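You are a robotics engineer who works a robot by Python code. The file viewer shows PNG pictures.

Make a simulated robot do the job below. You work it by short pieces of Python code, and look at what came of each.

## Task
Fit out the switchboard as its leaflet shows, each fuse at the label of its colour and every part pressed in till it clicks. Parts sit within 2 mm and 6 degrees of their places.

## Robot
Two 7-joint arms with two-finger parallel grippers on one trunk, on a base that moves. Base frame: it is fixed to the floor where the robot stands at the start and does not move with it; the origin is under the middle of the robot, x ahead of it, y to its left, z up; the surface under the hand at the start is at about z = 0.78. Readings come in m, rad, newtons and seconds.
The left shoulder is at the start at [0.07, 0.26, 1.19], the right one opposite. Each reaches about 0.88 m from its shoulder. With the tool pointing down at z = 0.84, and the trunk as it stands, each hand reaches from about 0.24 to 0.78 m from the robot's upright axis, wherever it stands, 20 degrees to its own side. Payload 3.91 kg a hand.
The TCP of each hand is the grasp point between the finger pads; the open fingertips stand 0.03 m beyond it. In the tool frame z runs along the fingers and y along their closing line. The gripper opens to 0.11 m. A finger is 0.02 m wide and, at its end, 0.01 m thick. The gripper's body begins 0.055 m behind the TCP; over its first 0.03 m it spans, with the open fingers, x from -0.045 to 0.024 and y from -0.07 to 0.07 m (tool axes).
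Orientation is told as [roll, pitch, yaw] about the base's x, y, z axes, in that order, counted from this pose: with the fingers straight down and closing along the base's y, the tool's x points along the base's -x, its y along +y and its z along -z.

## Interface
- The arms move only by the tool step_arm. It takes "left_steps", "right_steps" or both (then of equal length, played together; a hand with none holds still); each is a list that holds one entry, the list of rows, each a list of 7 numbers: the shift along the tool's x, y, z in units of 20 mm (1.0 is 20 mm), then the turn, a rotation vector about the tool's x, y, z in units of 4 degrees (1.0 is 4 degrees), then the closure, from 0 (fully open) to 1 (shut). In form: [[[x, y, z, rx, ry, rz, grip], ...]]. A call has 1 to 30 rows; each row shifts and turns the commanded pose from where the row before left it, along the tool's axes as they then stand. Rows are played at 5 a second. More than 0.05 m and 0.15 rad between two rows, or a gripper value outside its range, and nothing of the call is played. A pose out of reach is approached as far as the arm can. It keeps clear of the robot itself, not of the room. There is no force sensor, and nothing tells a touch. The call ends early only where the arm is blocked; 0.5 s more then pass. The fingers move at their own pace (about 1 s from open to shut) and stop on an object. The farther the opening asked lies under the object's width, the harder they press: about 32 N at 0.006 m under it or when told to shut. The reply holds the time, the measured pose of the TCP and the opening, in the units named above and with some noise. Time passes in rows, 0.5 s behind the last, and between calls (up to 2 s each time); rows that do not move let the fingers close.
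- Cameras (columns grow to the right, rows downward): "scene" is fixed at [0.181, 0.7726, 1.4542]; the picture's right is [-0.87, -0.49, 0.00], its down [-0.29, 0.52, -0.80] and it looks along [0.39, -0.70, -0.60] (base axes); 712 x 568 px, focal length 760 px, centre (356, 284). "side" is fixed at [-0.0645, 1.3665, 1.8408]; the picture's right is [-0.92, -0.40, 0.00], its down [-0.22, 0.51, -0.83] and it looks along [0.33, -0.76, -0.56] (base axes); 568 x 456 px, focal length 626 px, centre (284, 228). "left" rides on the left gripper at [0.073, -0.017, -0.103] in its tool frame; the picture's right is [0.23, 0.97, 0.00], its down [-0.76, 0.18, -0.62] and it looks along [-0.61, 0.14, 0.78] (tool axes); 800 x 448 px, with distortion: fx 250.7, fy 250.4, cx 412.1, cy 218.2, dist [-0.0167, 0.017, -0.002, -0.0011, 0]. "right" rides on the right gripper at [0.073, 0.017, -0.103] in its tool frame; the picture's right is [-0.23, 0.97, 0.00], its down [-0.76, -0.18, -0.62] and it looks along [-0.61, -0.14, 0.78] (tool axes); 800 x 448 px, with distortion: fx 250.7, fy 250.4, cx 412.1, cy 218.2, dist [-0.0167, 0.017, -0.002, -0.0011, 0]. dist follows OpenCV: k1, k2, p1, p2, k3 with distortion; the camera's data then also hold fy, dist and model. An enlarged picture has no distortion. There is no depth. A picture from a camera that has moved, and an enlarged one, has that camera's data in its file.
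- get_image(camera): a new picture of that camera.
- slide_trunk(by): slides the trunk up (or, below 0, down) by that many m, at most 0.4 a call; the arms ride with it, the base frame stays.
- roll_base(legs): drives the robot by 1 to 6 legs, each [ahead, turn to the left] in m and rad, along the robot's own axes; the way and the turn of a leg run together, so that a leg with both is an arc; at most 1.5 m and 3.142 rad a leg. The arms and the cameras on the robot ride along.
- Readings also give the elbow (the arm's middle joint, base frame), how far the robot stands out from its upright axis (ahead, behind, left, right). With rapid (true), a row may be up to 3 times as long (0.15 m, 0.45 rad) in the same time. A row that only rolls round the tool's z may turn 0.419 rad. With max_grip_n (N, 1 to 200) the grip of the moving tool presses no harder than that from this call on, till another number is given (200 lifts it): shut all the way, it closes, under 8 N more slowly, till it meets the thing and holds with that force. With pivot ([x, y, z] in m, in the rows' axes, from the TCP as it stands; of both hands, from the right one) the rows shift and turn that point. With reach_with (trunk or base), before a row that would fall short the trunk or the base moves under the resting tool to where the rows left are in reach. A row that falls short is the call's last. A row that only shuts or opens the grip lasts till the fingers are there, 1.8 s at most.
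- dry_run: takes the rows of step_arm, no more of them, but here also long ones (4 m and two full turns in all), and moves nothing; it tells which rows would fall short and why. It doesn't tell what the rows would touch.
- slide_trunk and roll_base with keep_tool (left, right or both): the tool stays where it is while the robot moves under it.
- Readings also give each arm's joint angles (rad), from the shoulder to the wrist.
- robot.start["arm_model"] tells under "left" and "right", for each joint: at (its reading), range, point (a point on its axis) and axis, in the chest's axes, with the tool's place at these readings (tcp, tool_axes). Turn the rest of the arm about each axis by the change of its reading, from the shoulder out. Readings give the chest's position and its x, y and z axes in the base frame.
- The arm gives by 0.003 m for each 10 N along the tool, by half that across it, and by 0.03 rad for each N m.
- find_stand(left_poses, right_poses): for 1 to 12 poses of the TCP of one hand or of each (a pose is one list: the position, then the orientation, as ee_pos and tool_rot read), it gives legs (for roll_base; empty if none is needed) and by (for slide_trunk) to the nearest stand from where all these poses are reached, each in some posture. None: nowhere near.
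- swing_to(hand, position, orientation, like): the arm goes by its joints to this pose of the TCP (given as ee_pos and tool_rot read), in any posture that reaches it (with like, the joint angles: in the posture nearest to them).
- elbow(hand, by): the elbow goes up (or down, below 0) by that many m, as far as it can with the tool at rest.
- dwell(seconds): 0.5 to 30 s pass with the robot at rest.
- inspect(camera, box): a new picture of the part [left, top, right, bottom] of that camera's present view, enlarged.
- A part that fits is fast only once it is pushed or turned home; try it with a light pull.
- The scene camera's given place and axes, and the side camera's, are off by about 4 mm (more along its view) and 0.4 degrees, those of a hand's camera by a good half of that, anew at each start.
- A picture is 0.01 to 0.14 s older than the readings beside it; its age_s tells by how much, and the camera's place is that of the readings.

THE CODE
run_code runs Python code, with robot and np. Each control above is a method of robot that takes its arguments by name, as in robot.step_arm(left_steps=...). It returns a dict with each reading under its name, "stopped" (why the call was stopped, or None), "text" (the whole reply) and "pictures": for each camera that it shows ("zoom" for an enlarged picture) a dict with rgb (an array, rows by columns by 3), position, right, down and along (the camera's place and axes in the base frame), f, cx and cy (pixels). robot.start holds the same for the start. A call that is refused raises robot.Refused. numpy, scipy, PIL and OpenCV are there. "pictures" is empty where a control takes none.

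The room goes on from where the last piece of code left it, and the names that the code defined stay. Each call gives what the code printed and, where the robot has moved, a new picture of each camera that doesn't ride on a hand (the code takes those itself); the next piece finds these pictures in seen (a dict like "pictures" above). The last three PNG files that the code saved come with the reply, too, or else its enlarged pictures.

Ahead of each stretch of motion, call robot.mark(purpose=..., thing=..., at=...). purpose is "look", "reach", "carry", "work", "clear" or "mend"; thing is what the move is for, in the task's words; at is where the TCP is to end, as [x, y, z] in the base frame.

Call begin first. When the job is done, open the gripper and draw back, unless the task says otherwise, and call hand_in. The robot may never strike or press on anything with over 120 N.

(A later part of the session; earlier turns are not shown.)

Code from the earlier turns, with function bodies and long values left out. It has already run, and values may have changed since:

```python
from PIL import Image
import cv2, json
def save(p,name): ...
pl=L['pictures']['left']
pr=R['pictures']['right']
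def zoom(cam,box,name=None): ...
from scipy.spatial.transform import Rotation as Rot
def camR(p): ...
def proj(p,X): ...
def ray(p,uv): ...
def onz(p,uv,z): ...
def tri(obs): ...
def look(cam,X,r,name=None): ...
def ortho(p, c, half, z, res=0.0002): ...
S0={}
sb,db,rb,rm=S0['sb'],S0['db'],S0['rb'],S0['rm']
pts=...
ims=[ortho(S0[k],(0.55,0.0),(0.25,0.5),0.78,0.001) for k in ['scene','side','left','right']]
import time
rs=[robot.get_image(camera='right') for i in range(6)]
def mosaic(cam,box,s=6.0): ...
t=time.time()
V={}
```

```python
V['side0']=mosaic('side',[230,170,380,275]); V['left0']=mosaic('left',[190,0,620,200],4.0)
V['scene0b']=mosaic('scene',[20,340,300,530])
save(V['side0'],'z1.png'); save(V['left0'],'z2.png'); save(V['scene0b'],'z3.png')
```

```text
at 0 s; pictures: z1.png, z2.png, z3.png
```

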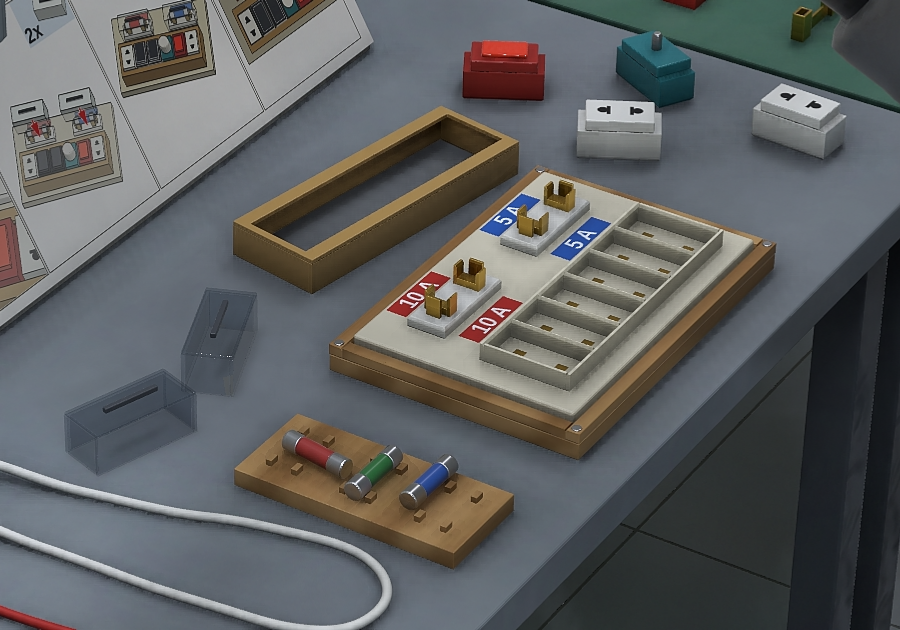

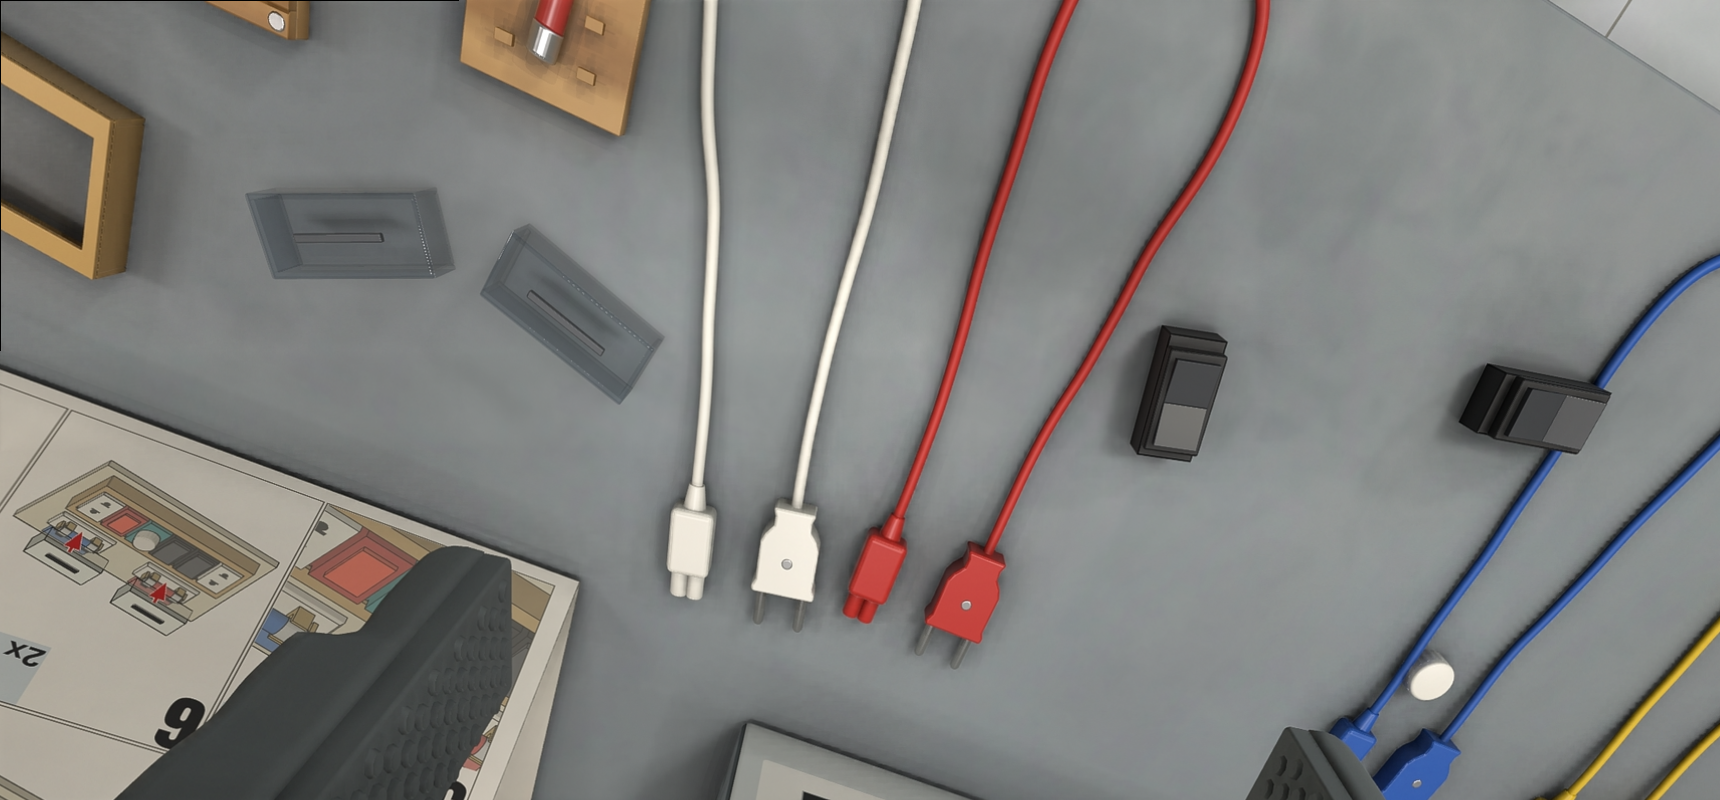

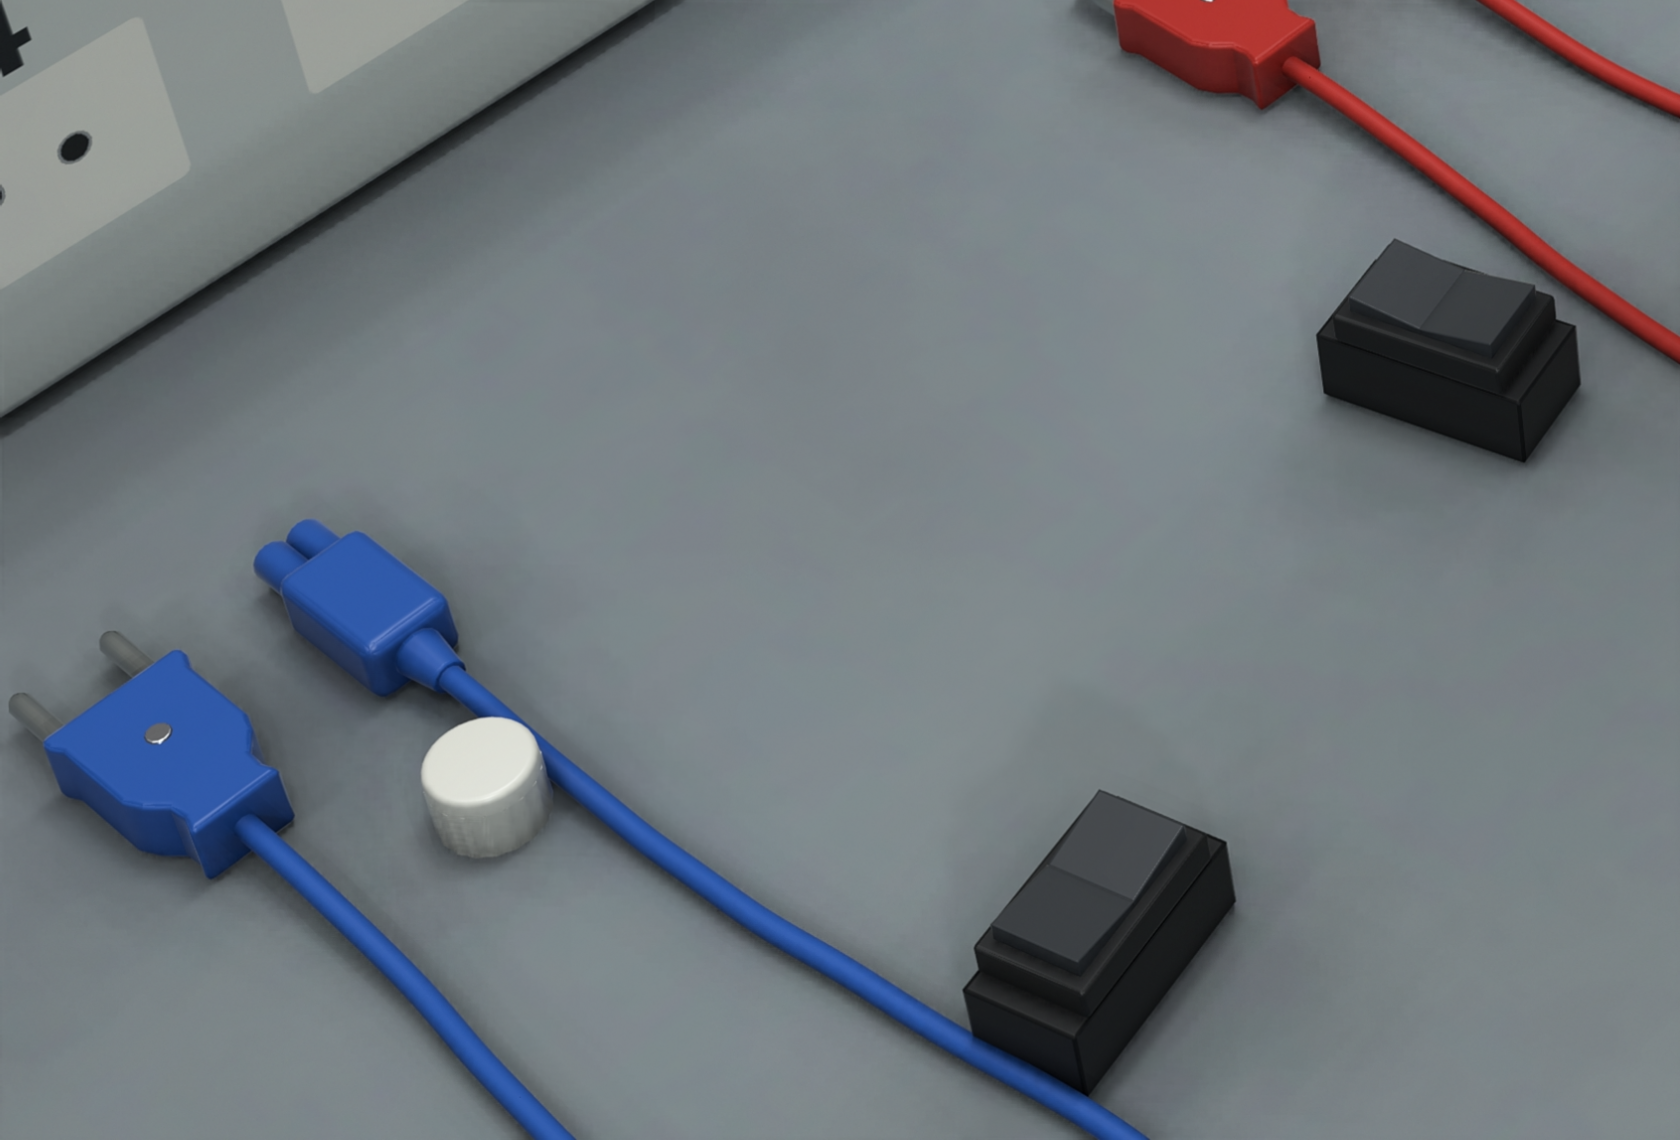

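```python
import re
PR={}; P={}; OBS=[]
def par(n,m,s=0.02):
    PR[n]=(m,s); P[n]=m
def obj(n,x,y,a=0.0,sa=0.5):
    par(n+'_x',x,0.05); par(n+'_y',y,0.05); par(n+'_a',np.radians(a),sa)
def campar(n,st,sr):
    for i in range(3): par(f'{n}_t{i}',0.,st[i] if hasattr(st,'__len__') else st); par(f'{n}_r{i}',0.,sr)
campar('scene',(0.003,0.003,0.006),0.005); campar('side',(0.003,0.003,0.006),0.005); campar('left',0.0016,0.003); campar('right',0.0016,0.003)
TC={'left':np.array([0.073,-0.017,-0.103]),'right':np.array([0.073,0.017,-0.103])}
def addview(n,p=None,key=None):
    if p is not None: V[n]=p
    p=V[n]; p['key']=key or n
    if p['cam'] in TC and p['key']+'_t0' not in P: campar(p['key'],0.0003,0.001)
def vpose(p,Q):
    c=p['cam']; R=camR(p); o=np.array(p['position'],float)
    if c in TC and p.get('key','-')+'_t0' in Q:
        k=p['key']; dR=Rot.from_rotvec([Q[f'{k}_r{i}'] for i in range(3)]).as_matrix()
        tcp=o+R@np.array([0,-0.0043,0.1273])
        o=tcp+np.array([Q[f'{k}_t{i}'] for i in range(3)])+dR@(o-tcp); R=dR@R
    o=o+R@np.array([Q[f'{c}_t{i}'] for i in range(3)]); R=R@Rot.from_rotvec([Q[f'{c}_r{i}'] for i in range(3)]).as_matrix()
    return o,R
def cal(p):
    if isinstance(p,str): p=V[p]
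    o,R=vpose(p,P); q=dict(p); q.update(position=o,right=R[:,0],down=R[:,1],along=R[:,2]); return q
def W(o,loc,Q=None):
    Q=Q or P; loc=np.array(loc,float)
    if o=='W': return loc
    a=Q[o+'_a']; c,s=np.cos(a),np.sin(a)
    return np.stack([Q[o+'_x']+c*loc[...,0]-s*loc[...,1],Q[o+'_y']+s*loc[...,0]+c*loc[...,1],loc[...,2]],-1)
def toB(X,o='B'):
    X=np.array(X,float); a=P[o+'_a']; c,s=np.cos(a),np.sin(a); dx=X[...,0]-P[o+'_x']; dy=X[...,1]-P[o+'_y']
    return np.stack([c*dx+s*dy,-s*dx+c*dy,X[...,2]],-1)
def E(e,Q=None): return np.array(eval(e,{},Q or P),float)
def ob(view,o,e,uv,s=1.5,n=None): OBS.append(dict(v=view,o=o,e=e,uv=np.array(uv,float),s=s,n=n))
def solve(show=3.0,free=None):
    names=list(P); idx={n:i for i,n in enumerate(names)}; N=len(OBS)
    A=np.zeros((N,3,len(names))); C=np.zeros((N,3)); Z={n:0. for n in names}
    for i,o in enumerate(OBS):
        code=compile(o['e'],'e','eval'); C[i]=eval(code,{},Z)
        for n in set(re.findall(r'[A-Za-z_]\w*',o['e'])):
            if n in idx: Z[n]=1.; A[i,:,idx[n]]=np.array(eval(code,{},Z))-C[i]; Z[n]=0.
    import scipy.sparse as sp
    As=sp.csr_matrix(A.reshape(N*3,-1))
    oi=np.array([[idx.get(o['o']+k,-1) for k in('_x','_y','_a')] for o in OBS]); vs=sorted({o['v'] for o in OBS}); vi={v:np.array([i for i,o in enumerate(OBS) if o['v']==v]) for v in vs}
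    UV=np.array([o['uv'] for o in OBS]); S=np.array([o['s'] for o in OBS]); NM=np.array([np.eye(2) if o['n'] is None else np.array([o['n'],[0,0]]) for o in OBS])
    m=np.array([PR[n][0] for n in names]); sg=np.array([PR[n][1] for n in names])
    Rn={v:camR(V[v]) for v in vs}; cache={}
    dep={v:[idx[n] for n in names if re.fullmatch(f"({V[v]['cam']}|{V[v].get('key','-')})_[tr][012]",n)] for v in vs}
    def res(x):
        xe=np.append(x,0); L=(As@x).reshape(N,3)+C; a=xe[oi[:,2]]; c,s=np.cos(a),np.sin(a)
        X=np.stack([xe[oi[:,0]]+c*L[:,0]-s*L[:,1],xe[oi[:,1]]+s*L[:,0]+c*L[:,1],L[:,2]],1); r=np.zeros((N,2)); Q=None
        for v in vs:
            p=V[v]; k=(v,x[dep[v]].tobytes())
            if k not in cache:
                Q=Q or dict(zip(names,x)); cache[k]=vpose(p,Q)
            o,R=cache[k]; cc=(X[vi[v]]-o)@R
            r[vi[v]]=p['f']*cc[:,:2]/cc[:,2:]+[p['cx'],p['cy']]-UV[vi[v]]
        return np.einsum('nij,nj->ni',NM,r)
    x=np.array([P[n] for n in names])
    for it in range(12):
        r=res(x); rn=np.linalg.norm(r,axis=1)/S; w=(1/np.sqrt(np.maximum(1,rn/2.0)) if it<5 else 1/np.sqrt(1+(rn/3)**2))/S
        J=np.zeros((2*N,len(x)))
        for j in range(len(x)):
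            d=x.copy(); d[j]+=1e-6; J[:,j]=((res(d)-r)*w[:,None]).ravel()/1e-6
        H=J.T@J+np.diag(1/sg**2); dx=-np.linalg.solve(H,J.T@(r*w[:,None]).ravel()+(x-m)/sg**2); x=x+dx
        if it>5 and np.abs(dx).max()<2e-6: break
    P.update(dict(zip(names,map(float,x)))); global SD,COV; COV=np.linalg.inv(H); SD=dict(zip(names,np.sqrt(np.diag(COV)))); r=res(x)
    print({v:round(float(np.sqrt((r[vi[v]]**2).sum(1).mean())),1) for v in vs})
    for i,o in enumerate(OBS):
        o['r']=r[i]
        if np.linalg.norm(r[i])/S[i]>show and o['n'] is None: print('  out',o['v'],o['o'],o['e'],o['uv'],r[i].round(1))
def show(*pats):
    print('; '.join(f"{n}={(np.degrees(P[n]) if re.search(r'_(a|r[012])$',n) else 1000*P[n]):.2f}({(np.degrees(SD[n]) if re.search(r'_(a|r[012])$',n) else 1000*SD[n]):.2f})" for n in P if any(re.fullmatch(p,n) for p in pats) and n in SD))
for n in V: addview(n)
par('z0',0.78,0.004); obj('B',0.445,-0.172,-9.5)
for n,v in dict(zb=0.797,hu=0.058,hv=0.045,lo=0.02,lw=0.02,lh=0.006,su0=0.025,su=0.07,sv=0.1,zs=0.795,tu=0.025,tv=0.08,zt=0.807,bu=0.073,bv=0.103).items(): par(n,v)
def label(view,side,far,cs,s=1.5):
    # corners: (+u,+v),(+u,-v),(-u,-v),(-u,+v)
    for (a,b),uv in zip([(1,1),(1,-1),(-1,-1),(-1,1)],cs):
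        if uv is not None: ob(view,'B',f'hu+({far})*lo+({a})*lh,({side})*hv+({b})*lw,zb',uv,s)
def rect(view,o,hu_,hv_,z,cs,s=1.5,u0='0',v0='0'):
    for (a,b),uv in zip([(1,1),(1,-1),(-1,-1),(-1,1)],cs):
        if uv is not None: ob(view,o,f'{u0}+({a})*({hu_}),{v0}+({b})*({hv_}),{z}',uv,s)
v='scene0'
label(v,-1,1,[(941,448),(1030,381),(1064,396),(975,464)]); label(v,-1,-1,[(1084,504),(1170,434),(1206,450),(1119,520)])
label(v,1,1,[(746,605),(843,530),(878,546),(781,622)]); label(v,1,-1,[(891,665),(988,589),(1024,605),(928,683)])
rect(v,'B','su','sv','zs',[(644,667),(1065,333),(1524,506),(1130,880)],u0='su0')
rect(v,'B','tu','tv','zt',[(932,689),(1264,408),(1438,477),(1119,768)],2); rect(v,'B','tu','tv','zb',[(933,720),None,(1437,505),(1118,799)],2)
rect(v,'B','bu','bv','z0',[(622,721),None,(1536,555),(1130,948)],2,u0='su0')
v='right0'
label(v,-1,1,[(867,319),(731,331),(729,290),(869,278)]); label(v,-1,-1,[(874,156),(726,168),(723,120),(876,107)])
label(v,1,1,[(1158,297),(1019,309),(1024,266),(1166,255)]); label(v,1,-1,[(1192,131),(1039,143),(1045,93),(1201,80)])
rect(v,'B','su','sv','zs',[(1251,315),(632,359),None,None],u0='su0'); rect(v,'B','tu','tv','zt',[(1271,38),(679,88),None,None],2)
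rect('left0','B','su','sv','zs',[(276,20),None,None,None],u0='su0')
v='side0'
rect(v,'B','su','sv','zs',[(339,343),(541,169),(769,243),(576,428)],u0='su0'); rect(v,'B','bu','bv','z0',[(330,371),None,(774,266),(579,459)],2,u0='su0')
rect(v,'B','tu','tv','zt',[(480,344),(637,205),(722,232),(570,374)],2)
# frame
obj('F',0.60,-0.22,-20)
for n,x in dict(fu=0.028,fv=0.085,fh=0.022,fiu=0.019,fiv=0.078).items(): par(n,x)
rect('scene0','F','fu','fv','z0+fh',[(451,408),(876,202),(1025,278),(601,496)]); rect('scene0','F','fu','fv','z0',[(449,473),None,(1019,339),(598,559)],2); rect('scene0','F','fiu','fiv','z0+fh',[(487,416),(884,218),(990,271),(592,476)])
rect('right0','F','fu','fv','z0+fh',[(1021,633),(593,590),(601,433),(1070,486)]); rect('right0','F','fiu','fiv','z0+fh',[(1018,611),(606,569),(612,460),(1050,509)]); rect('right0','F','fu','fv','z0',[None,None,(606,417),(1056,467)],2)
rect('left0','F','fu','fv','z0+fh',[(93,279),None,None,(111,122)]); rect('left0','F','fu','fv','z0',[(126,271),None,None,(145,120)],2); rect('left0','F','fiu','fiv','z0+fh',[(82,249),None,None,(94,138)])
rect('side0','F','fu','fv','z0+fh',[(233,221),(442,106),(519,141),(313,262)]); rect('side0','F','fu','fv','z0',[(234,254),None,(517,173),(312,294)],2)
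# fuse tray
obj('T',0.50,0.01,-9.5)
for n,x in dict(Tu=0.06,Tv=0.027,Th=0.01).items(): par(n,x)
rect('scene0','T','Tu','Tv','z0+Th',[(407,930),(549,814),(992,1022),(858,1150)]); rect('scene0','T','Tu','Tv','z0',[(407,962),None,(989,1053),(857,1181)],2)
rect('right0','T','Tu','Tv','z0+Th',[(1615,241),(1433,256),None,None]); rect('left0','T','Tu','Tv','z0+Th',[(621,136),(461,62),None,None])
rect('side0','T','Tu','Tv','z0+Th',[(234,469),(298,414),(514,495),(454,555)])
# black switches
obj('K1',0.60,0.27,0); obj('K2',0.57,0.415,-90)
for n,x in dict(mu=0.023,mv=0.012,mh=0.017,mu2=0.019,mv2=0.0115,mh2=0.025).items(): par(n,x)
rect('scene0b','K1','mu','mv','z0+mh',[(1317,333),None,(1576,325),(1521,402)],2); rect('scene0b','K1','mu','mv','z0',[(1324,394),None,(1581,384),(1525,462)],2)
rect('scene0b','K2','mu','mv','z0+mh',[None,(1226,841),(1078,1038),(963,990)],2); rect('scene0b','K2','mu','mv','z0',[None,(1236,902),(1088,1092),None],3)
rect('left0','K1','mu','mv','z0',[None,(1131,445),(1162,325),(1217,333)],2); rect('left0','K1','mu','mv','z0+mh',[(1191,461),(1139,455),(1170,333),(1227,341)],2)
rect('left0','K2','mu','mv','z0',[(1459,422),(1488,364),None,None],2); rect('left0','K2','mu','mv','z0+mh',[(1476,432),(1505,373),(1611,393),(1578,454)],3)
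par('p1x',0.7,.1);par('p1y',0.47,.1);par('p1z',0.793)
ob('scene0b','W','p1x,p1y,p1z',(158,733)); ob('left0','W','p1x,p1y,p1z',(1416,783))
par('p2x',0.7,.1);par('p2y',0.12,.1)
ob('right0','W','p2x,p2y,p1z',(1744,601)); ob('left0','W','p2x,p2y,p1z',(787,564))
solve(); show('.*')
```

```text
{'left0': 1.1, 'right0': 1.0, 'scene0': 1.7, 'scene0b': 2.2, 'side0': 1.3}
scene_t0=1.00(1.82); scene_r0=-0.17(0.07); scene_t1=1.05(1.67); scene_r1=-0.11(0.09); scene_t2=2.58(2.87); scene_r2=0.02(0.09); side_t0=0.76(2.56); side_r0=0.05(0.08); side_t1=-0.10(2.53); side_r1=0.08(0.08); side_t2=-6.56(4.83); side_r2=-0.14(0.13); left_t0=-1.47(1.28); left_r0=-0.06(0.14); left_t1=-0.83(1.25); left_r1=-0.22(0.11); left_t2=2.59(1.15); left_r2=0.06(0.10); right_t0=0.88(1.40); right_r0=0.05(0.15); right_t1=0.77(1.27); right_r1=0.10(0.12); right_t2=-2.38(1.19); right_r2=-0.07(0.11); right0_t0=-0.02(0.30); right0_r0=0.00(0.06); right0_t1=0.04(0.30); right0_r1=0.01(0.06); right0_t2=0.08(0.30); right0_r2=0.01(0.06); left0_t0=0.04(0.30); left0_r0=-0.01(0.06); left0_t1=-0.04(0.30); left0_r1=-0.01(0.06); left0_t2=-0.09(0.30); left0_r2=-0.02(0.06); z0=781.21(1.57); B_x=443.98(1.36); B_y=-160.76(1.39); B_a=-9.23(0.11); zb=800.94(1.52); hu=61.16(0.27); hv=46.03(0.17); lo=21.48(0.10); lw=21.96(0.11); lh=5.63(0.08); su0=26.96(0.24); su=68.83(0.26); sv=100.98(0.35); zs=797.03(1.53); tu=25.69(0.19); tv=80.60(0.33); zt=810.08(1.51); bu=72.56(0.36); bv=104.75(0.50); F_x=595.09(1.48); F_y=-222.40(1.52); F_a=-19.05(0.13); fu=28.23(0.16); fv=83.19(0.29); fh=20.13(0.28); fiu=19.68(0.18); fiv=78.50(0.30); T_x=495.39(1.31); T_y=18.89(1.28); T_a=-9.18(0.18); Tu=61.97(0.24); Tv=28.01(0.17); Th=8.92(0.30); K1_x=596.91(1.42); K1_y=265.74(1.44); K1_a=5.77(0.42); K2_x=568.21(1.46); K2_y=412.02(1.70); K2_a=-86.06(0.45); mu=22.95(0.14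); mv=11.53(0.14); mh=16.96(0.36); mu2=19.00(20.00); mv2=11.50(20.00); mh2=25.00(20.00); p1x=744.45(1.84); p1y=462.65(1.93); p1z=795.42(1.70); p2x=701.63(1.62); p2y=121.07(1.44)
at 0 s; pictures: none, as the robot has not moved
```

```python
def crop(p,X,r,out=900,aspect=1.0):
    if isinstance(p,str): p=V[p]
    q=cal(p); uv=proj(q,X)[0]; d=((np.array(X)-q['position'])@camR(q))[2]; h=r*p['f']/d; k=out/(2*h); w=h*aspect
    M=np.array([[k,0,-k*(uv[0]-w)],[0,k,-k*(uv[1]-h)]])
    c=dict(p); c['rgb']=cv2.warpAffine(p['rgb'],M,(int(out*aspect),out),flags=cv2.INTER_CUBIC); c['f']=p['f']*k; c['cx']=k*p['cx']+M[0,2]; c['cy']=k*p['cy']+M[1,2]
    return c
hc=W('B',[P['hu'],P['hv'],0.808])
addview('sc_h',crop('scene0',hc,0.028,800,1.2),'scene0'); addview('r_h',crop('right0',hc,0.022,700,1.6),'right0')
save(V['sc_h'],'z1.png'); save(V['r_h'],'z2.png')
V['sc_f']=mosaic('scene',[240,30,370,155]); addview('sc_f'); save(V['sc_f'],'z3.png')
```

```text
at 0 s; pictures: z1.png, z2.png, z3.png
```

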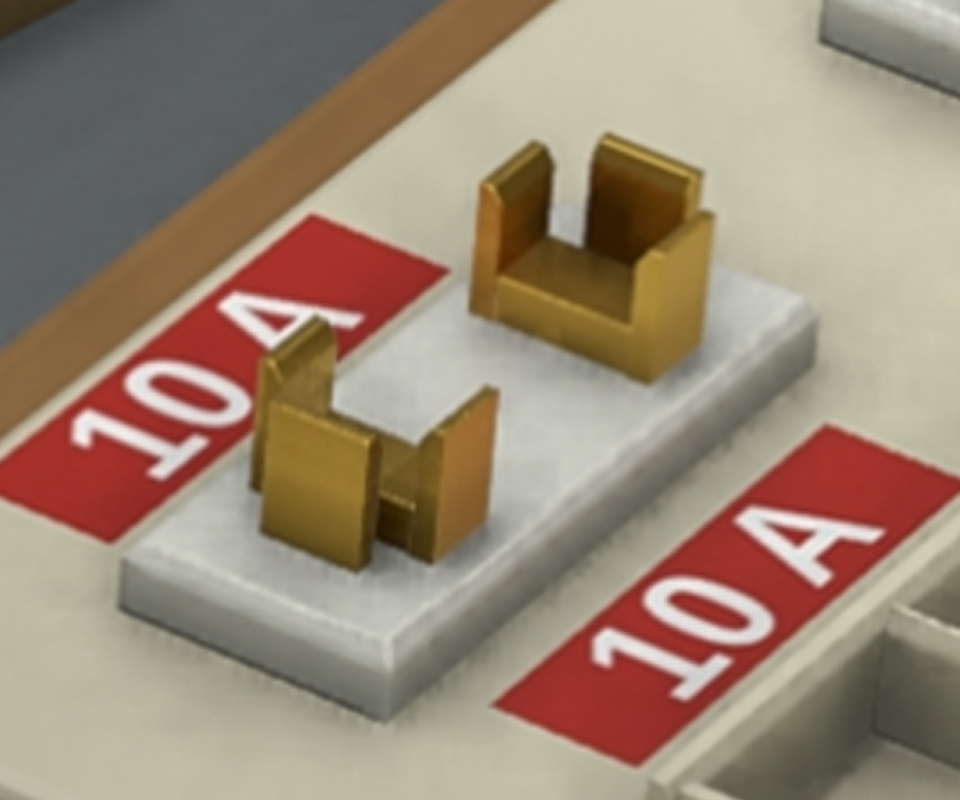

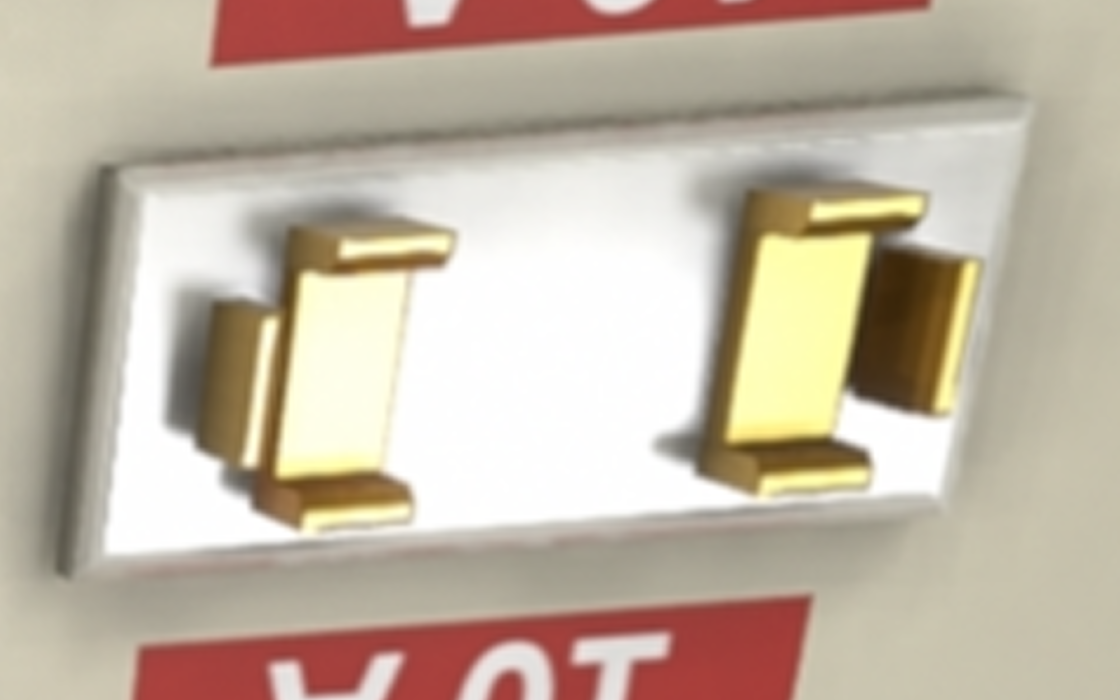

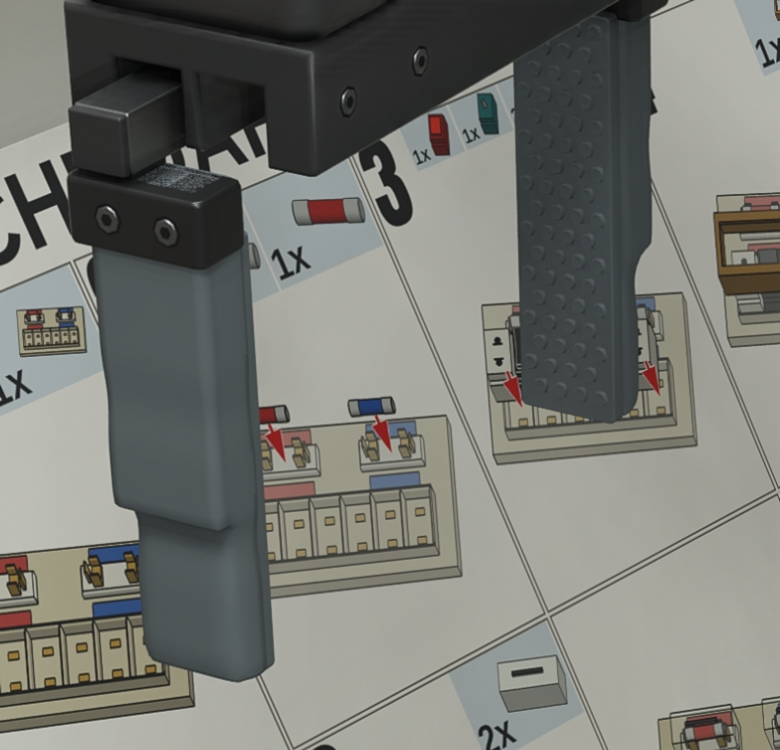

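```python
for n,x in dict(pu=0.012,pv=0.027,ph=0.004,cu=0.007,cv1=0.011,cv2=0.017,ch=0.011,sh=0.004,ciu=0.0053,ev=0.021,eu=0.004,eh=0.011).items(): par(n,x)
v='sc_h'
rect(v,'B','pu','pv','zb',[(119,607),None,(815,362),(385,722)],5,'hu','hv'); rect(v,'B','pu','pv','zb+ph',[(122,556),None,(819,310),None],5,'hu','hv')
for e,uv in [('hu-cu,hv-cv1,zb+ph',(650,383)),('hu-cu,hv-cv2,zb+ph',(701,347)),('hu+cu,hv-cv1,zb+ph',(470,313)),('hu-cu,hv-cv1,zb+ph+ch',(659,255)),('hu-cu,hv-cv2,zb+ph+ch',(714,213)),('hu+cu,hv-cv1,zb+ph+ch',(480,184)),('hu+ciu,hv-cv1,zb+ph+sh',(497,276)),('hu-ciu,hv-cv1,zb+ph+sh',(632,326)),('hu-cu,hv+cv2,zb+ph',(432,563)),('hu-cu,hv+cv1,zb+ph',(486,521)),('hu-cu,hv+cv1,zb+ph+ch',(498,389)),('hu-cu,hv+cv2,zb+ph+ch',(440,433)),('hu+eu,hv+ev,zb+ph',(261,530)),('hu-eu,hv+ev,zb+ph',(358,573)),('hu+eu,hv+ev,zb+ph+eh',(270,402)),('hu-eu,hv+ev,zb+ph+eh',(369,437))]: ob(v,'B',e,uv,4)
v='r_h'
rect(v,'B','pu','pv','zb',[None,(57,574),(103,166),None],6,'hu','hv'); rect(v,'B','pu','pv','zb+ph',[(945,508),None,None,(1032,98)],8,'hu','hv')
for e,uv in [('hu-cu,hv-cv2,zb+ph',(289,229)),('hu+cu,hv-cv2,zb+ph',(252,507)),('hu-cu,hv-cv1,zb+ph+ch',(457,230)),('hu+cu,hv-cv1,zb+ph+ch',(411,522)),('hu+cu,hv-cv2,zb+ph+ch',(302,533)),('hu-cu,hv-cv2,zb+ph+ch',(340,237)),('hu-cu,hv+cv1,zb+ph',(749,192)),('hu+cu,hv+cv1,zb+ph',(698,471)),('hu-cu,hv+cv2,zb+ph+ch',(927,194)),('hu-cu,hv+cv1,zb+ph+ch',(811,200)),('hu+cu,hv+cv1,zb+ph+ch',(760,495)),('hu+cu,hv+cv2,zb+ph+ch',(870,487))]: ob(v,'B',e,uv,5)
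obj('RL',0.585,-0.375,20); obj('S1',0.505,-0.34,20); obj('S2',0.42,-0.39,10); obj('D',0.51,-0.415,-30)
v='scene0'
rect(v,'RL','mu','mv','z0+mh',[(918,149),(922,102),(1080,114),(1078,160)],2); rect(v,'RL','mu','mv','z0',[(916,189),None,None,(1073,201)],2)
rect(v,'S1','mu','mv','z0+mh',[(1136,273),(1142,224),(1307,236),(1306,281)],2); rect(v,'S1','mu','mv','z0',[(1135,314),None,None,(1299,326)],2); rect(v,'S1','mu2','mv2','z0+mh2',[(1157,239),(1159,203),(1296,213),(1294,251)],2)
rect(v,'S2','mu','mv','z0+mh',[(1489,234),None,(1673,258),(1631,292)],2); rect(v,'S2','mu','mv','z0',[(1482,280),None,(1667,303),(1624,339)],2); rect(v,'S2','mu2','mv2','z0+mh2',[(1506,214),(1548,188),(1666,236),(1626,264)],2)
rect(v,'D','mu','mv','z0+mh',[(1218,109),None,(1370,164),(1307,178)],2); rect(v,'D','mu','mv','z0',[(1214,152),None,(1364,209),(1303,223)],2)
par('sph',0.036); ob(v,'D','0,0,z0+sph',(1301,82),2); ob('right0','D','0,0,z0+sph',(212,418),2)
v='right0'
rect(v,'S1','mu','mv','z0+mh',[(503,377),(447,417),(353,290),None],2); rect(v,'S1','mu','mv','z0',[(507,370),None,None,(417,237)],2)
rect(v,'RL','mu','mv','z0',[(491,609),None,None,(414,511)],2); rect(v,'RL','mu','mv','z0+mh',[None,(441,653),(360,560),None],2)
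rect(v,'S2','mu','mv','z0+mh',[(206,142),(129,142),None,None],2); rect(v,'S2','mu','mv','z0',[(224,139),None,None,None],2)
rect(v,'D','mu','mv','z0',[None,None,(222,313),(291,344)],2)
rect('scene0b','K1','mu2','mv2','z0+mh2',[(1335,316),None,(1553,295),(1498,371)],3)
obj('C1',0.62,-0.055,15); obj('C2',0.63,0.03,-30)
for n,x in dict(Cu=0.014,Cv=0.03,Ch=0.022).items(): par(n,x)
rect('scene0','C1','Cu','Cv','z0+Ch',[(319,677),(385,541),(484,556),(423,688)],2); rect('scene0','C1','Cu','Cv','z0',[(320,754),None,(483,627),(420,767)],2)
rect('scene0','C2','Cu','Cv','z0+Ch',[(66,793),(279,706),(341,763),(124,845)],2); rect('scene0','C2','Cu','Cv','z0',[(69,866),None,(340,835),(127,922)],2)
rect('left0','C1','Cu','Cv','z0+Ch',[(431,277),(273,278),(246,193),(414,194)],2); rect('left0','C1','Cu','Cv','z0',[(455,268),None,None,(436,187)],2)
rect('left0','C2','Cu','Cv','z0+Ch',[(620,404),(481,293),(513,232),(659,346)],2); rect('left0','C2','Cu','Cv','z0',[None,None,(528,224),(663,335)],2)
rect('right0','C1','Cu','Cv','z0+Ch',[(1390,482),(1211,556),(1199,492),(1386,413)],2); rect('right0','C1','Cu','Cv','z0',[None,(1188,535),(1175,472),(1352,393)],2)
rect('right0','C2','Cu','Cv','z0+Ch',[(1584,519),(1441,476),(1495,398),(1641,444)],2); rect('right0','C2','Cu','Cv','z0',[None,(1406,457),(1455,383),None],2)
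solve(); show('p[uvh]','c.*','sh','e.','m.*','[RSDC].*','sph','z.','B_.')
# fuse end caps
for nm,uv in dict(blue=(768,1022),green=(652,993),red=(637,946)).items(): print(nm,onz(cal('scene0'),uv,P['z0']+P['Th']+0.005))
Image.fromarray(np.hstack([ortho(cal(k),(P['T_x'],P['T_y']),(0.075,0.05),P['z0']+P['Th']+0.005,0.00015) for k in('scene0','right0')])).save('z1.png')
```

```text
{'left0': 1.6, 'r_h': 5.2, 'right0': 1.3, 'sc_h': 5.3, 'scene0': 2.6, 'scene0b': 2.4, 'side0': 1.3}
  out sc_h B hu+(1)*(pu),hv+(1)*(pv),zb+ph [122. 556.] [  3.3 -16.4]
  out scene0 RL 0+(1)*(mu),0+(1)*(mv),z0+mh [918. 149.] [ 1.5 -7.3]
  out scene0 RL 0+(-1)*(mu),0+(1)*(mv),z0+mh [1078.  160.] [-0.8 -6.3]
  out scene0 S1 0+(1)*(mu),0+(1)*(mv),z0+mh [1136.  273.] [ 4.3 -8.6]
  out scene0 S2 0+(-1)*(mu),0+(-1)*(mv),z0 [1667.  303.] [-2.3  6. ]
  out scene0 C1 0+(1)*(Cu),0+(1)*(Cv),z0 [320. 754.] [-0.1 -6.1]
z0=781.01(1.53); B_x=443.90(1.32); B_y=-160.92(1.33); B_a=-9.30(0.10); zb=800.48(1.48); zs=796.56(1.50); zt=809.64(1.48); mu=22.98(0.11); mv=11.53(0.11); mh=15.96(0.22); mu2=18.94(0.20); mv2=10.96(0.29); mh2=23.50(0.28); pu=10.95(0.14); pv=27.85(0.19); ph=5.65(0.17); cu=7.46(0.07); cv1=10.65(0.11); cv2=17.44(0.12); ch=11.10(0.19); sh=4.18(0.28); ciu=5.51(0.22); ev=21.35(0.27); eu=3.99(0.16); eh=11.24(0.30); RL_x=582.42(1.55); RL_y=-375.14(1.81); RL_a=19.97(0.70); S1_x=500.04(1.45); S1_y=-339.49(1.69); S1_a=19.58(0.50); S2_x=412.08(1.47); S2_y=-390.31(1.83); S2_a=-13.59(0.60); D_x=505.09(1.51); D_y=-413.99(1.89); D_a=-36.99(0.73); sph=33.05(0.69); C1_x=613.27(1.39); C1_y=-59.03(1.28); C1_a=13.10(0.27); C2_x=623.08(1.39); C2_y=23.15(1.25); C2_a=-27.13(0.29); Cu=13.03(0.11); Cv=30.31(0.14); Ch=22.40(0.26)
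blue [0.4718 0.0317 0.7949]
green [0.499  0.0352 0.7949]
red [0.5093 0.0215 0.7949]
at 0 s; pictures: z1.png
```

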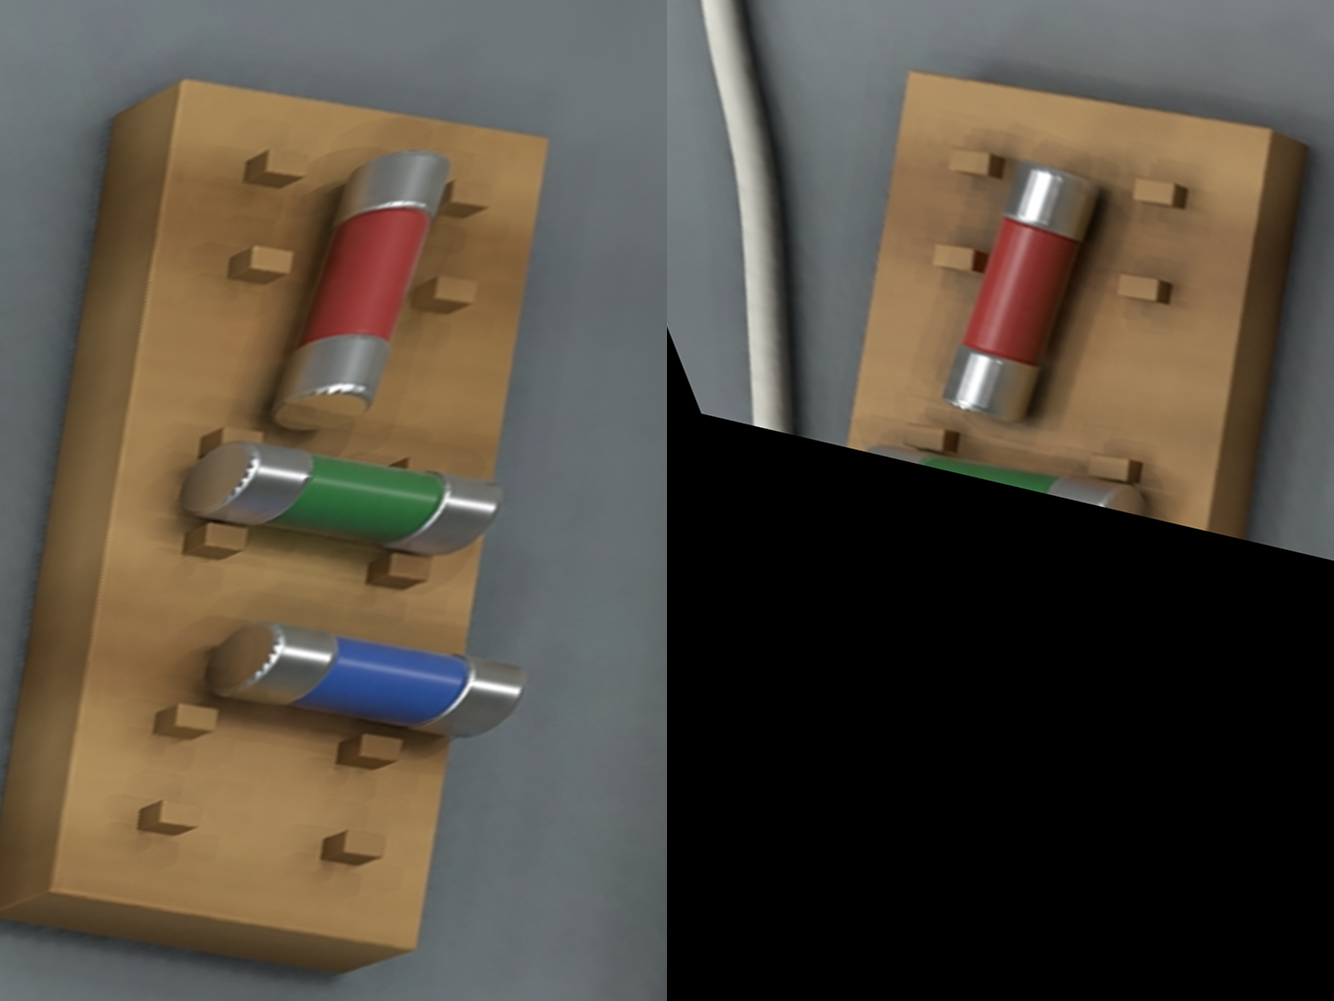

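```python
a=mosaic('right',[230,170,350,285]); b=mosaic('right',[490,128,620,240])
addview('rfA',a,'right0'); addview('rfB',b,'right0')
def toolR(rpy):
    return Rot.from_euler('xyz',rpy).as_matrix()@np.diag([-1.,1,-1])
def draw(p,segs,name=None,col=(0,255,0),q=None,im=None):
    if isinstance(p,str): p=V[p]
    q=q or cal(p); im=p['rgb'].copy() if im is None else im
    for s in segs:
        uv=proj(q,s); cv2.polylines(im,[np.round(uv*16).astype(np.int32)],False,col,1,cv2.LINE_AA,4)
    if name: Image.fromarray(im).save(name)
    return im
st=robot.start
Rt=toolR(st['right_tool_rot']); pt=np.array(st['right_ee_pos'])
print('cam in tool',(np.array(pr['position'])-pt)@Rt, camR(pr).T@Rt)
Rt_l=toolR(st['left_tool_rot']); print('cam in tool',(np.array(pl['position'])-np.array(st['left_ee_pos']))@Rt_l, camR(pl).T@Rt_l)
def fing(pt,Rt,w):
    return [pt+np.array([[-.01,s*w/2,-.03],[-.01,s*w/2,.03],[.01,s*w/2,.03],[.01,s*w/2,-.03]])@Rt.T for s in(1,-1)]+[pt+np.array([[.01,s*w/2,.03],[.01,s*(w/2+.01),.03],[.01,s*(w/2+.01),.0]])@Rt.T for s in(1,-1)]
draw('rfA',fing(pt,Rt,0.11),'z1.png'); draw('rfB',fing(pt,Rt,0.11),'z2.png')
```

```text
cam in tool [ 0.0725  0.0181 -0.1031] [[-0.2282  0.9736 -0.0031]
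 [-0.7603 -0.1802 -0.624 ]
 [-0.6081 -0.1401  0.7814]]
cam in tool [ 0.0729 -0.0156 -0.1041] [[ 0.2285  0.9735  0.0004]
 [-0.7602  0.1787 -0.6246]
 [-0.6082  0.1424  0.7809]]
at 0 s; pictures: z1.png, z2.png
```

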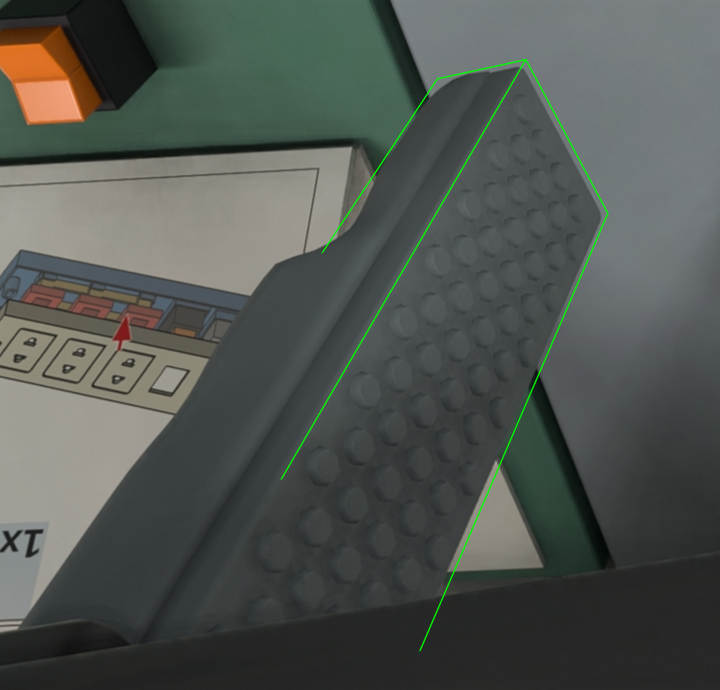

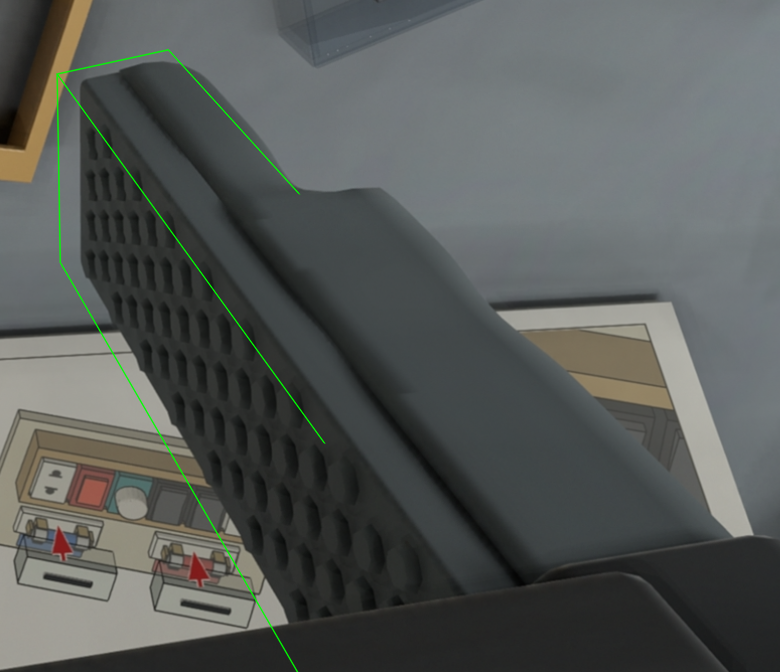

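```python
def orth(M):
    u,s,vt=np.linalg.svd(M); return u@vt
RN={'right':orth(np.array([[-0.2274,0.9738,0],[-0.7607,-0.178,-0.6241],[-0.608,-0.1414,0.7813]]).T),'left':orth(np.array([[0.2274,0.9738,0],[-0.7607,0.178,-0.6241],[-0.608,0.1414,0.7813]]).T)}
def tcp_of(p):
    c=p['cam']; R=camR(p)@RN[c].T; return np.array(p['position'])-R@TC[c],R
def toolview(n,p):
    if isinstance(p,str): p=V[p]
    q=dict(p); c=p['cam']; q.update(position=TC[c],right=RN[c][:,0],down=RN[c][:,1],along=RN[c][:,2],key='-'); V[n]=q; return q
toolview('rfA_t','rfA'); toolview('rfB_t','rfB')
par('fw',0.0098,0.0004); par('fz',0.0298,0.0003); par('fo',0.055,0.0002)
for h in 'rl':
    for k in 'xyz': par(h+'o'+k,0.,0.0003)
ob('rfA_t','W','rox+fw,roy-fo,roz+fz',(521,67),2); ob('rfA_t','W','rox-fw,roy-fo,roz+fz',(602,215),2); ob('rfB_t','W','rox+fw,roy+fo,roz+fz',(82,82),2); ob('rfB_t','W','rox-fw,roy+fo,roz+fz',(82,268),2)
solve(5); show('right_.*','f[wzo]','ro.','z.','[BT]_.')
def yawR(y,roll=0,pitch=0): return toolR([np.radians(roll),np.radians(pitch),np.radians(y)])
def rpy(R): return np.degrees(Rot.from_matrix(R@np.diag([-1.,1,-1])).as_euler('xyz'))
CMD={}
for h,p in (('left',V['left0']),('right',V['right0'])):
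    t,R=tcp_of(p); print(h,t,rpy(R)); CMD[h]=dict(p=t,R=yawR(0),g=0.0)
def G(w): return float(np.clip(1-w/0.11,0,1))
def path(h,wps,R1=None,g1=None,v=0.035,w=0.12,rad=0.03,rs=(0,1),gs=(0,1),n=None,start=None):
    # smooth path through corner points wps; returns list of (p,R,g)
    c=start or CMD[h]; pts=[np.array(c['p'],float)]+[np.array(x,float) for x in wps]; R0=c['R']; R1=R0 if R1 is None else R1; g0=c['g']; g1=g0 if g1 is None else g1
    D=[pts[0]]
    for i in range(1,len(pts)-1):
        a,b,d=pts[i-1],pts[i],pts[i+1]; l1,l2=np.linalg.norm(b-a),np.linalg.norm(d-b)
        r1=min(rad,l1*(0.5 if i>1 else 0.7)); r2=min(rad,l2*(0.5 if i<len(pts)-2 else 0.7))
        s=b+(a-b)*r1/l1; e=b+(d-b)*r2/l2
        D+=[(1-t)**2*s+2*t*(1-t)*b+t*t*e for t in np.linspace(0,1,15)]
    D.append(pts[-1]); D=np.array(D); cs=np.r_[0,np.cumsum(np.linalg.norm(np.diff(D,axis=0),axis=1))]; Lh=cs[-1]
    rv=Rot.from_matrix(R0.T@R1).as_rotvec(); ang=np.linalg.norm(rv)
    def prof(n):
        t=(np.arange(n)+0.5)/n; s=np.minimum(1,np.minimum(t,1-t)/0.25); s=np.sin(s*np.pi/2); return np.cumsum(s)/s.sum()
    def build(n):
        out=[]
        for s in prof(n):
            p=np.array([np.interp(s*Lh,cs,D[:,k]) for k in range(3)]); a=np.clip((s-rs[0])/(rs[1]-rs[0]),0,1); b=np.clip((s-gs[0])/(gs[1]-gs[0]),0,1)
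            out.append(dict(p=p,R=R0@Rot.from_rotvec(rv*a).as_matrix(),g=g0+(g1-g0)*b))
        return out
    if n: return build(n)
    for n in range(1,200):
        o=build(n); q=[c]+o
        if all(np.linalg.norm(b['p']-a['p'])<=v and Rot.from_matrix(a['R'].T@b['R']).magnitude()<=w for a,b in zip(q,q[1:])): return o
def rows(h,seq):
    c=CMD[h]; out=[]
    for s in seq:
        out.append([float(x) for x in np.r_[c['R'].T@(s['p']-c['p'])/0.02,np.degrees(Rot.from_matrix(c['R'].T@s['R']).as_rotvec())/4,s['g']]]); c=s
    return out
LOG=[]
def play(right=None,left=None,dry=False,**kw):
    seqs={h:s for h,s in(('right',right),('left',left)) if s}; n=max(map(len,seqs.values()))
    seqs={h:s+[s[-1]]*(n-len(s)) for h,s in seqs.items()}; a={h+'_steps':[rows(h,s)] for h,s in seqs.items()}
    if dry:
        r=robot.dry_run(**a); print(n,'rows;',r['text']); return r
    r=robot.step_arm(**a,**kw); global LAST; LAST=r
    for h,s in seqs.items():
        CMD[h]=dict(s[-1]); LOG.append((h,dict(CMD[h]),r))
        print(f"t={r['clock']} {h} n={n} cmd={CMD[h]['p']} {rpy(CMD[h]['R']).round(1)} err(mm)={(1000*(np.array(r[h+'_ee_pos'])-CMD[h]['p'])).round(1)} rot={np.degrees(r[h+'_tool_rot']).round(1)} w={r[h+'_grip_width']} q={r[h+'_joint angles']}")
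    if r['stopped']: print('STOPPED',r['stopped'],r['text'])
    return r
def hold(h,n,g=None,start=None):
    c=dict(start or CMD[h]); c['g']=c['g'] if g is None else g; return [dict(c) for i in range(n)]
ya=np.degrees(P['B_a'])
tgt=np.array([0.4684,0.014,P['z0']+0.014+0.03+0.035])
sq=path('right',[tgt+[0,0,0.05],tgt],yawR(ya+90),G(0.019),rs=(0,0.9),gs=(0.1,0.8),rad=0.06)
play(right=sq,dry=True)
```

```text
{'left0': 1.7, 'r_h': 5.3, 'rfA_t': 2.0, 'rfB_t': 1.5, 'right0': 1.3, 'sc_h': 5.3, 'scene0': 2.6, 'scene0b': 2.4, 'side0': 1.3}
right_t0=1.68(0.43); right_r0=0.09(0.13); right_t1=0.86(0.49); right_r1=0.04(0.10); right_t2=-0.16(0.61); right_r2=-0.18(0.07); z0=779.01(1.20); B_x=445.04(0.71); B_y=-160.79(0.56); B_a=-9.20(0.09); zb=798.47(1.13); zs=794.56(1.16); zt=807.64(1.14); T_x=496.32(0.76); T_y=18.91(0.79); T_a=-9.17(0.17); fw=9.63(0.11); fz=29.62(0.29); fo=55.23(0.18); rox=0.05(0.29); roy=-0.01(0.29); roz=-0.18(0.29)
left [0.5924 0.1454 1.1365] [ 0.0037 -0.0348  0.0081]
right [ 0.5276 -0.2595  1.0583] [0.0418 0.0303 0.0054]
16 rows; every row is in reach
at 0 s; pictures: scene, side
```

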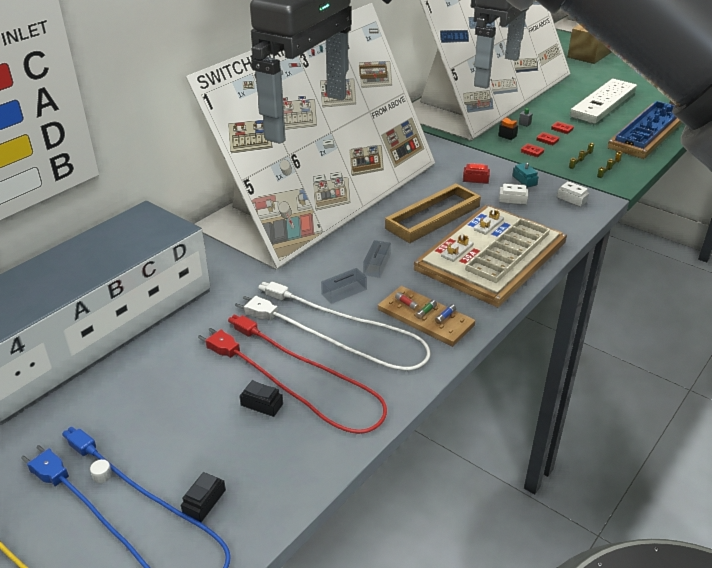

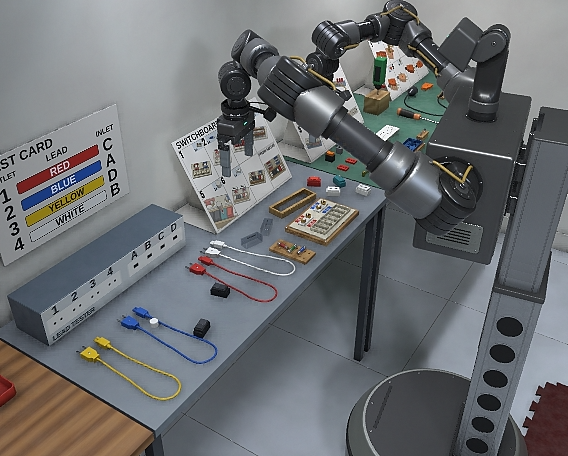

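```python
b=onz(cal('scene0'),(768,1022),P['z0']+P['Th']+0.00515); fb=b+W('T',[0,-0.019,0])-W('T',[0,0,0]); print(fb)
tgt=fb+[0,0,0.03+0.022]
robot.mark(purpose='reach',thing='blue fuse',at=[float(x) for x in fb+[0,0,0.028]])
sq=path('right',[tgt+[0,0,0.05],tgt],yawR(ya+90),G(0.019),rs=(0,0.9),gs=(0.1,0.8),rad=0.06)
play(right=sq)
def snap(n,cam,box,s=6.0,name=None):
    p=mosaic(cam,box,s); addview(n,p)
    if cam in TC:
        t,R=tcp_of(p); print(n,'tcp',t,'err',(1000*(t-CMD[cam]['p'])).round(2),'rpy',rpy(R).round(2))
    if name: save(p,name)
    return p
save(robot.get_image(camera='right')['pictures']['right'],'z1.png')
snap('r1','right',[250,20,560,240],5,'z2.png');
```

```text
[0.4695 0.0132 0.793 ]
t=3.6 right n=16 cmd=[0.4695 0.0132 0.845 ] [ 0.   0.  80.8] err(mm)=[-1.4 -1.3  1.3] rot=[-0.1  0.1 80.6] w=0.0191 q=[1.735, -0.124, -2.135, 1.613, -0.984, 0.138, 1.897]
r1 tcp [0.4674 0.0118 0.8467] err [-2.1  -1.43  1.66] rpy [-0.22  0.22 80.61]
at 4 s; pictures: scene, side, z1.png, z2.png
```

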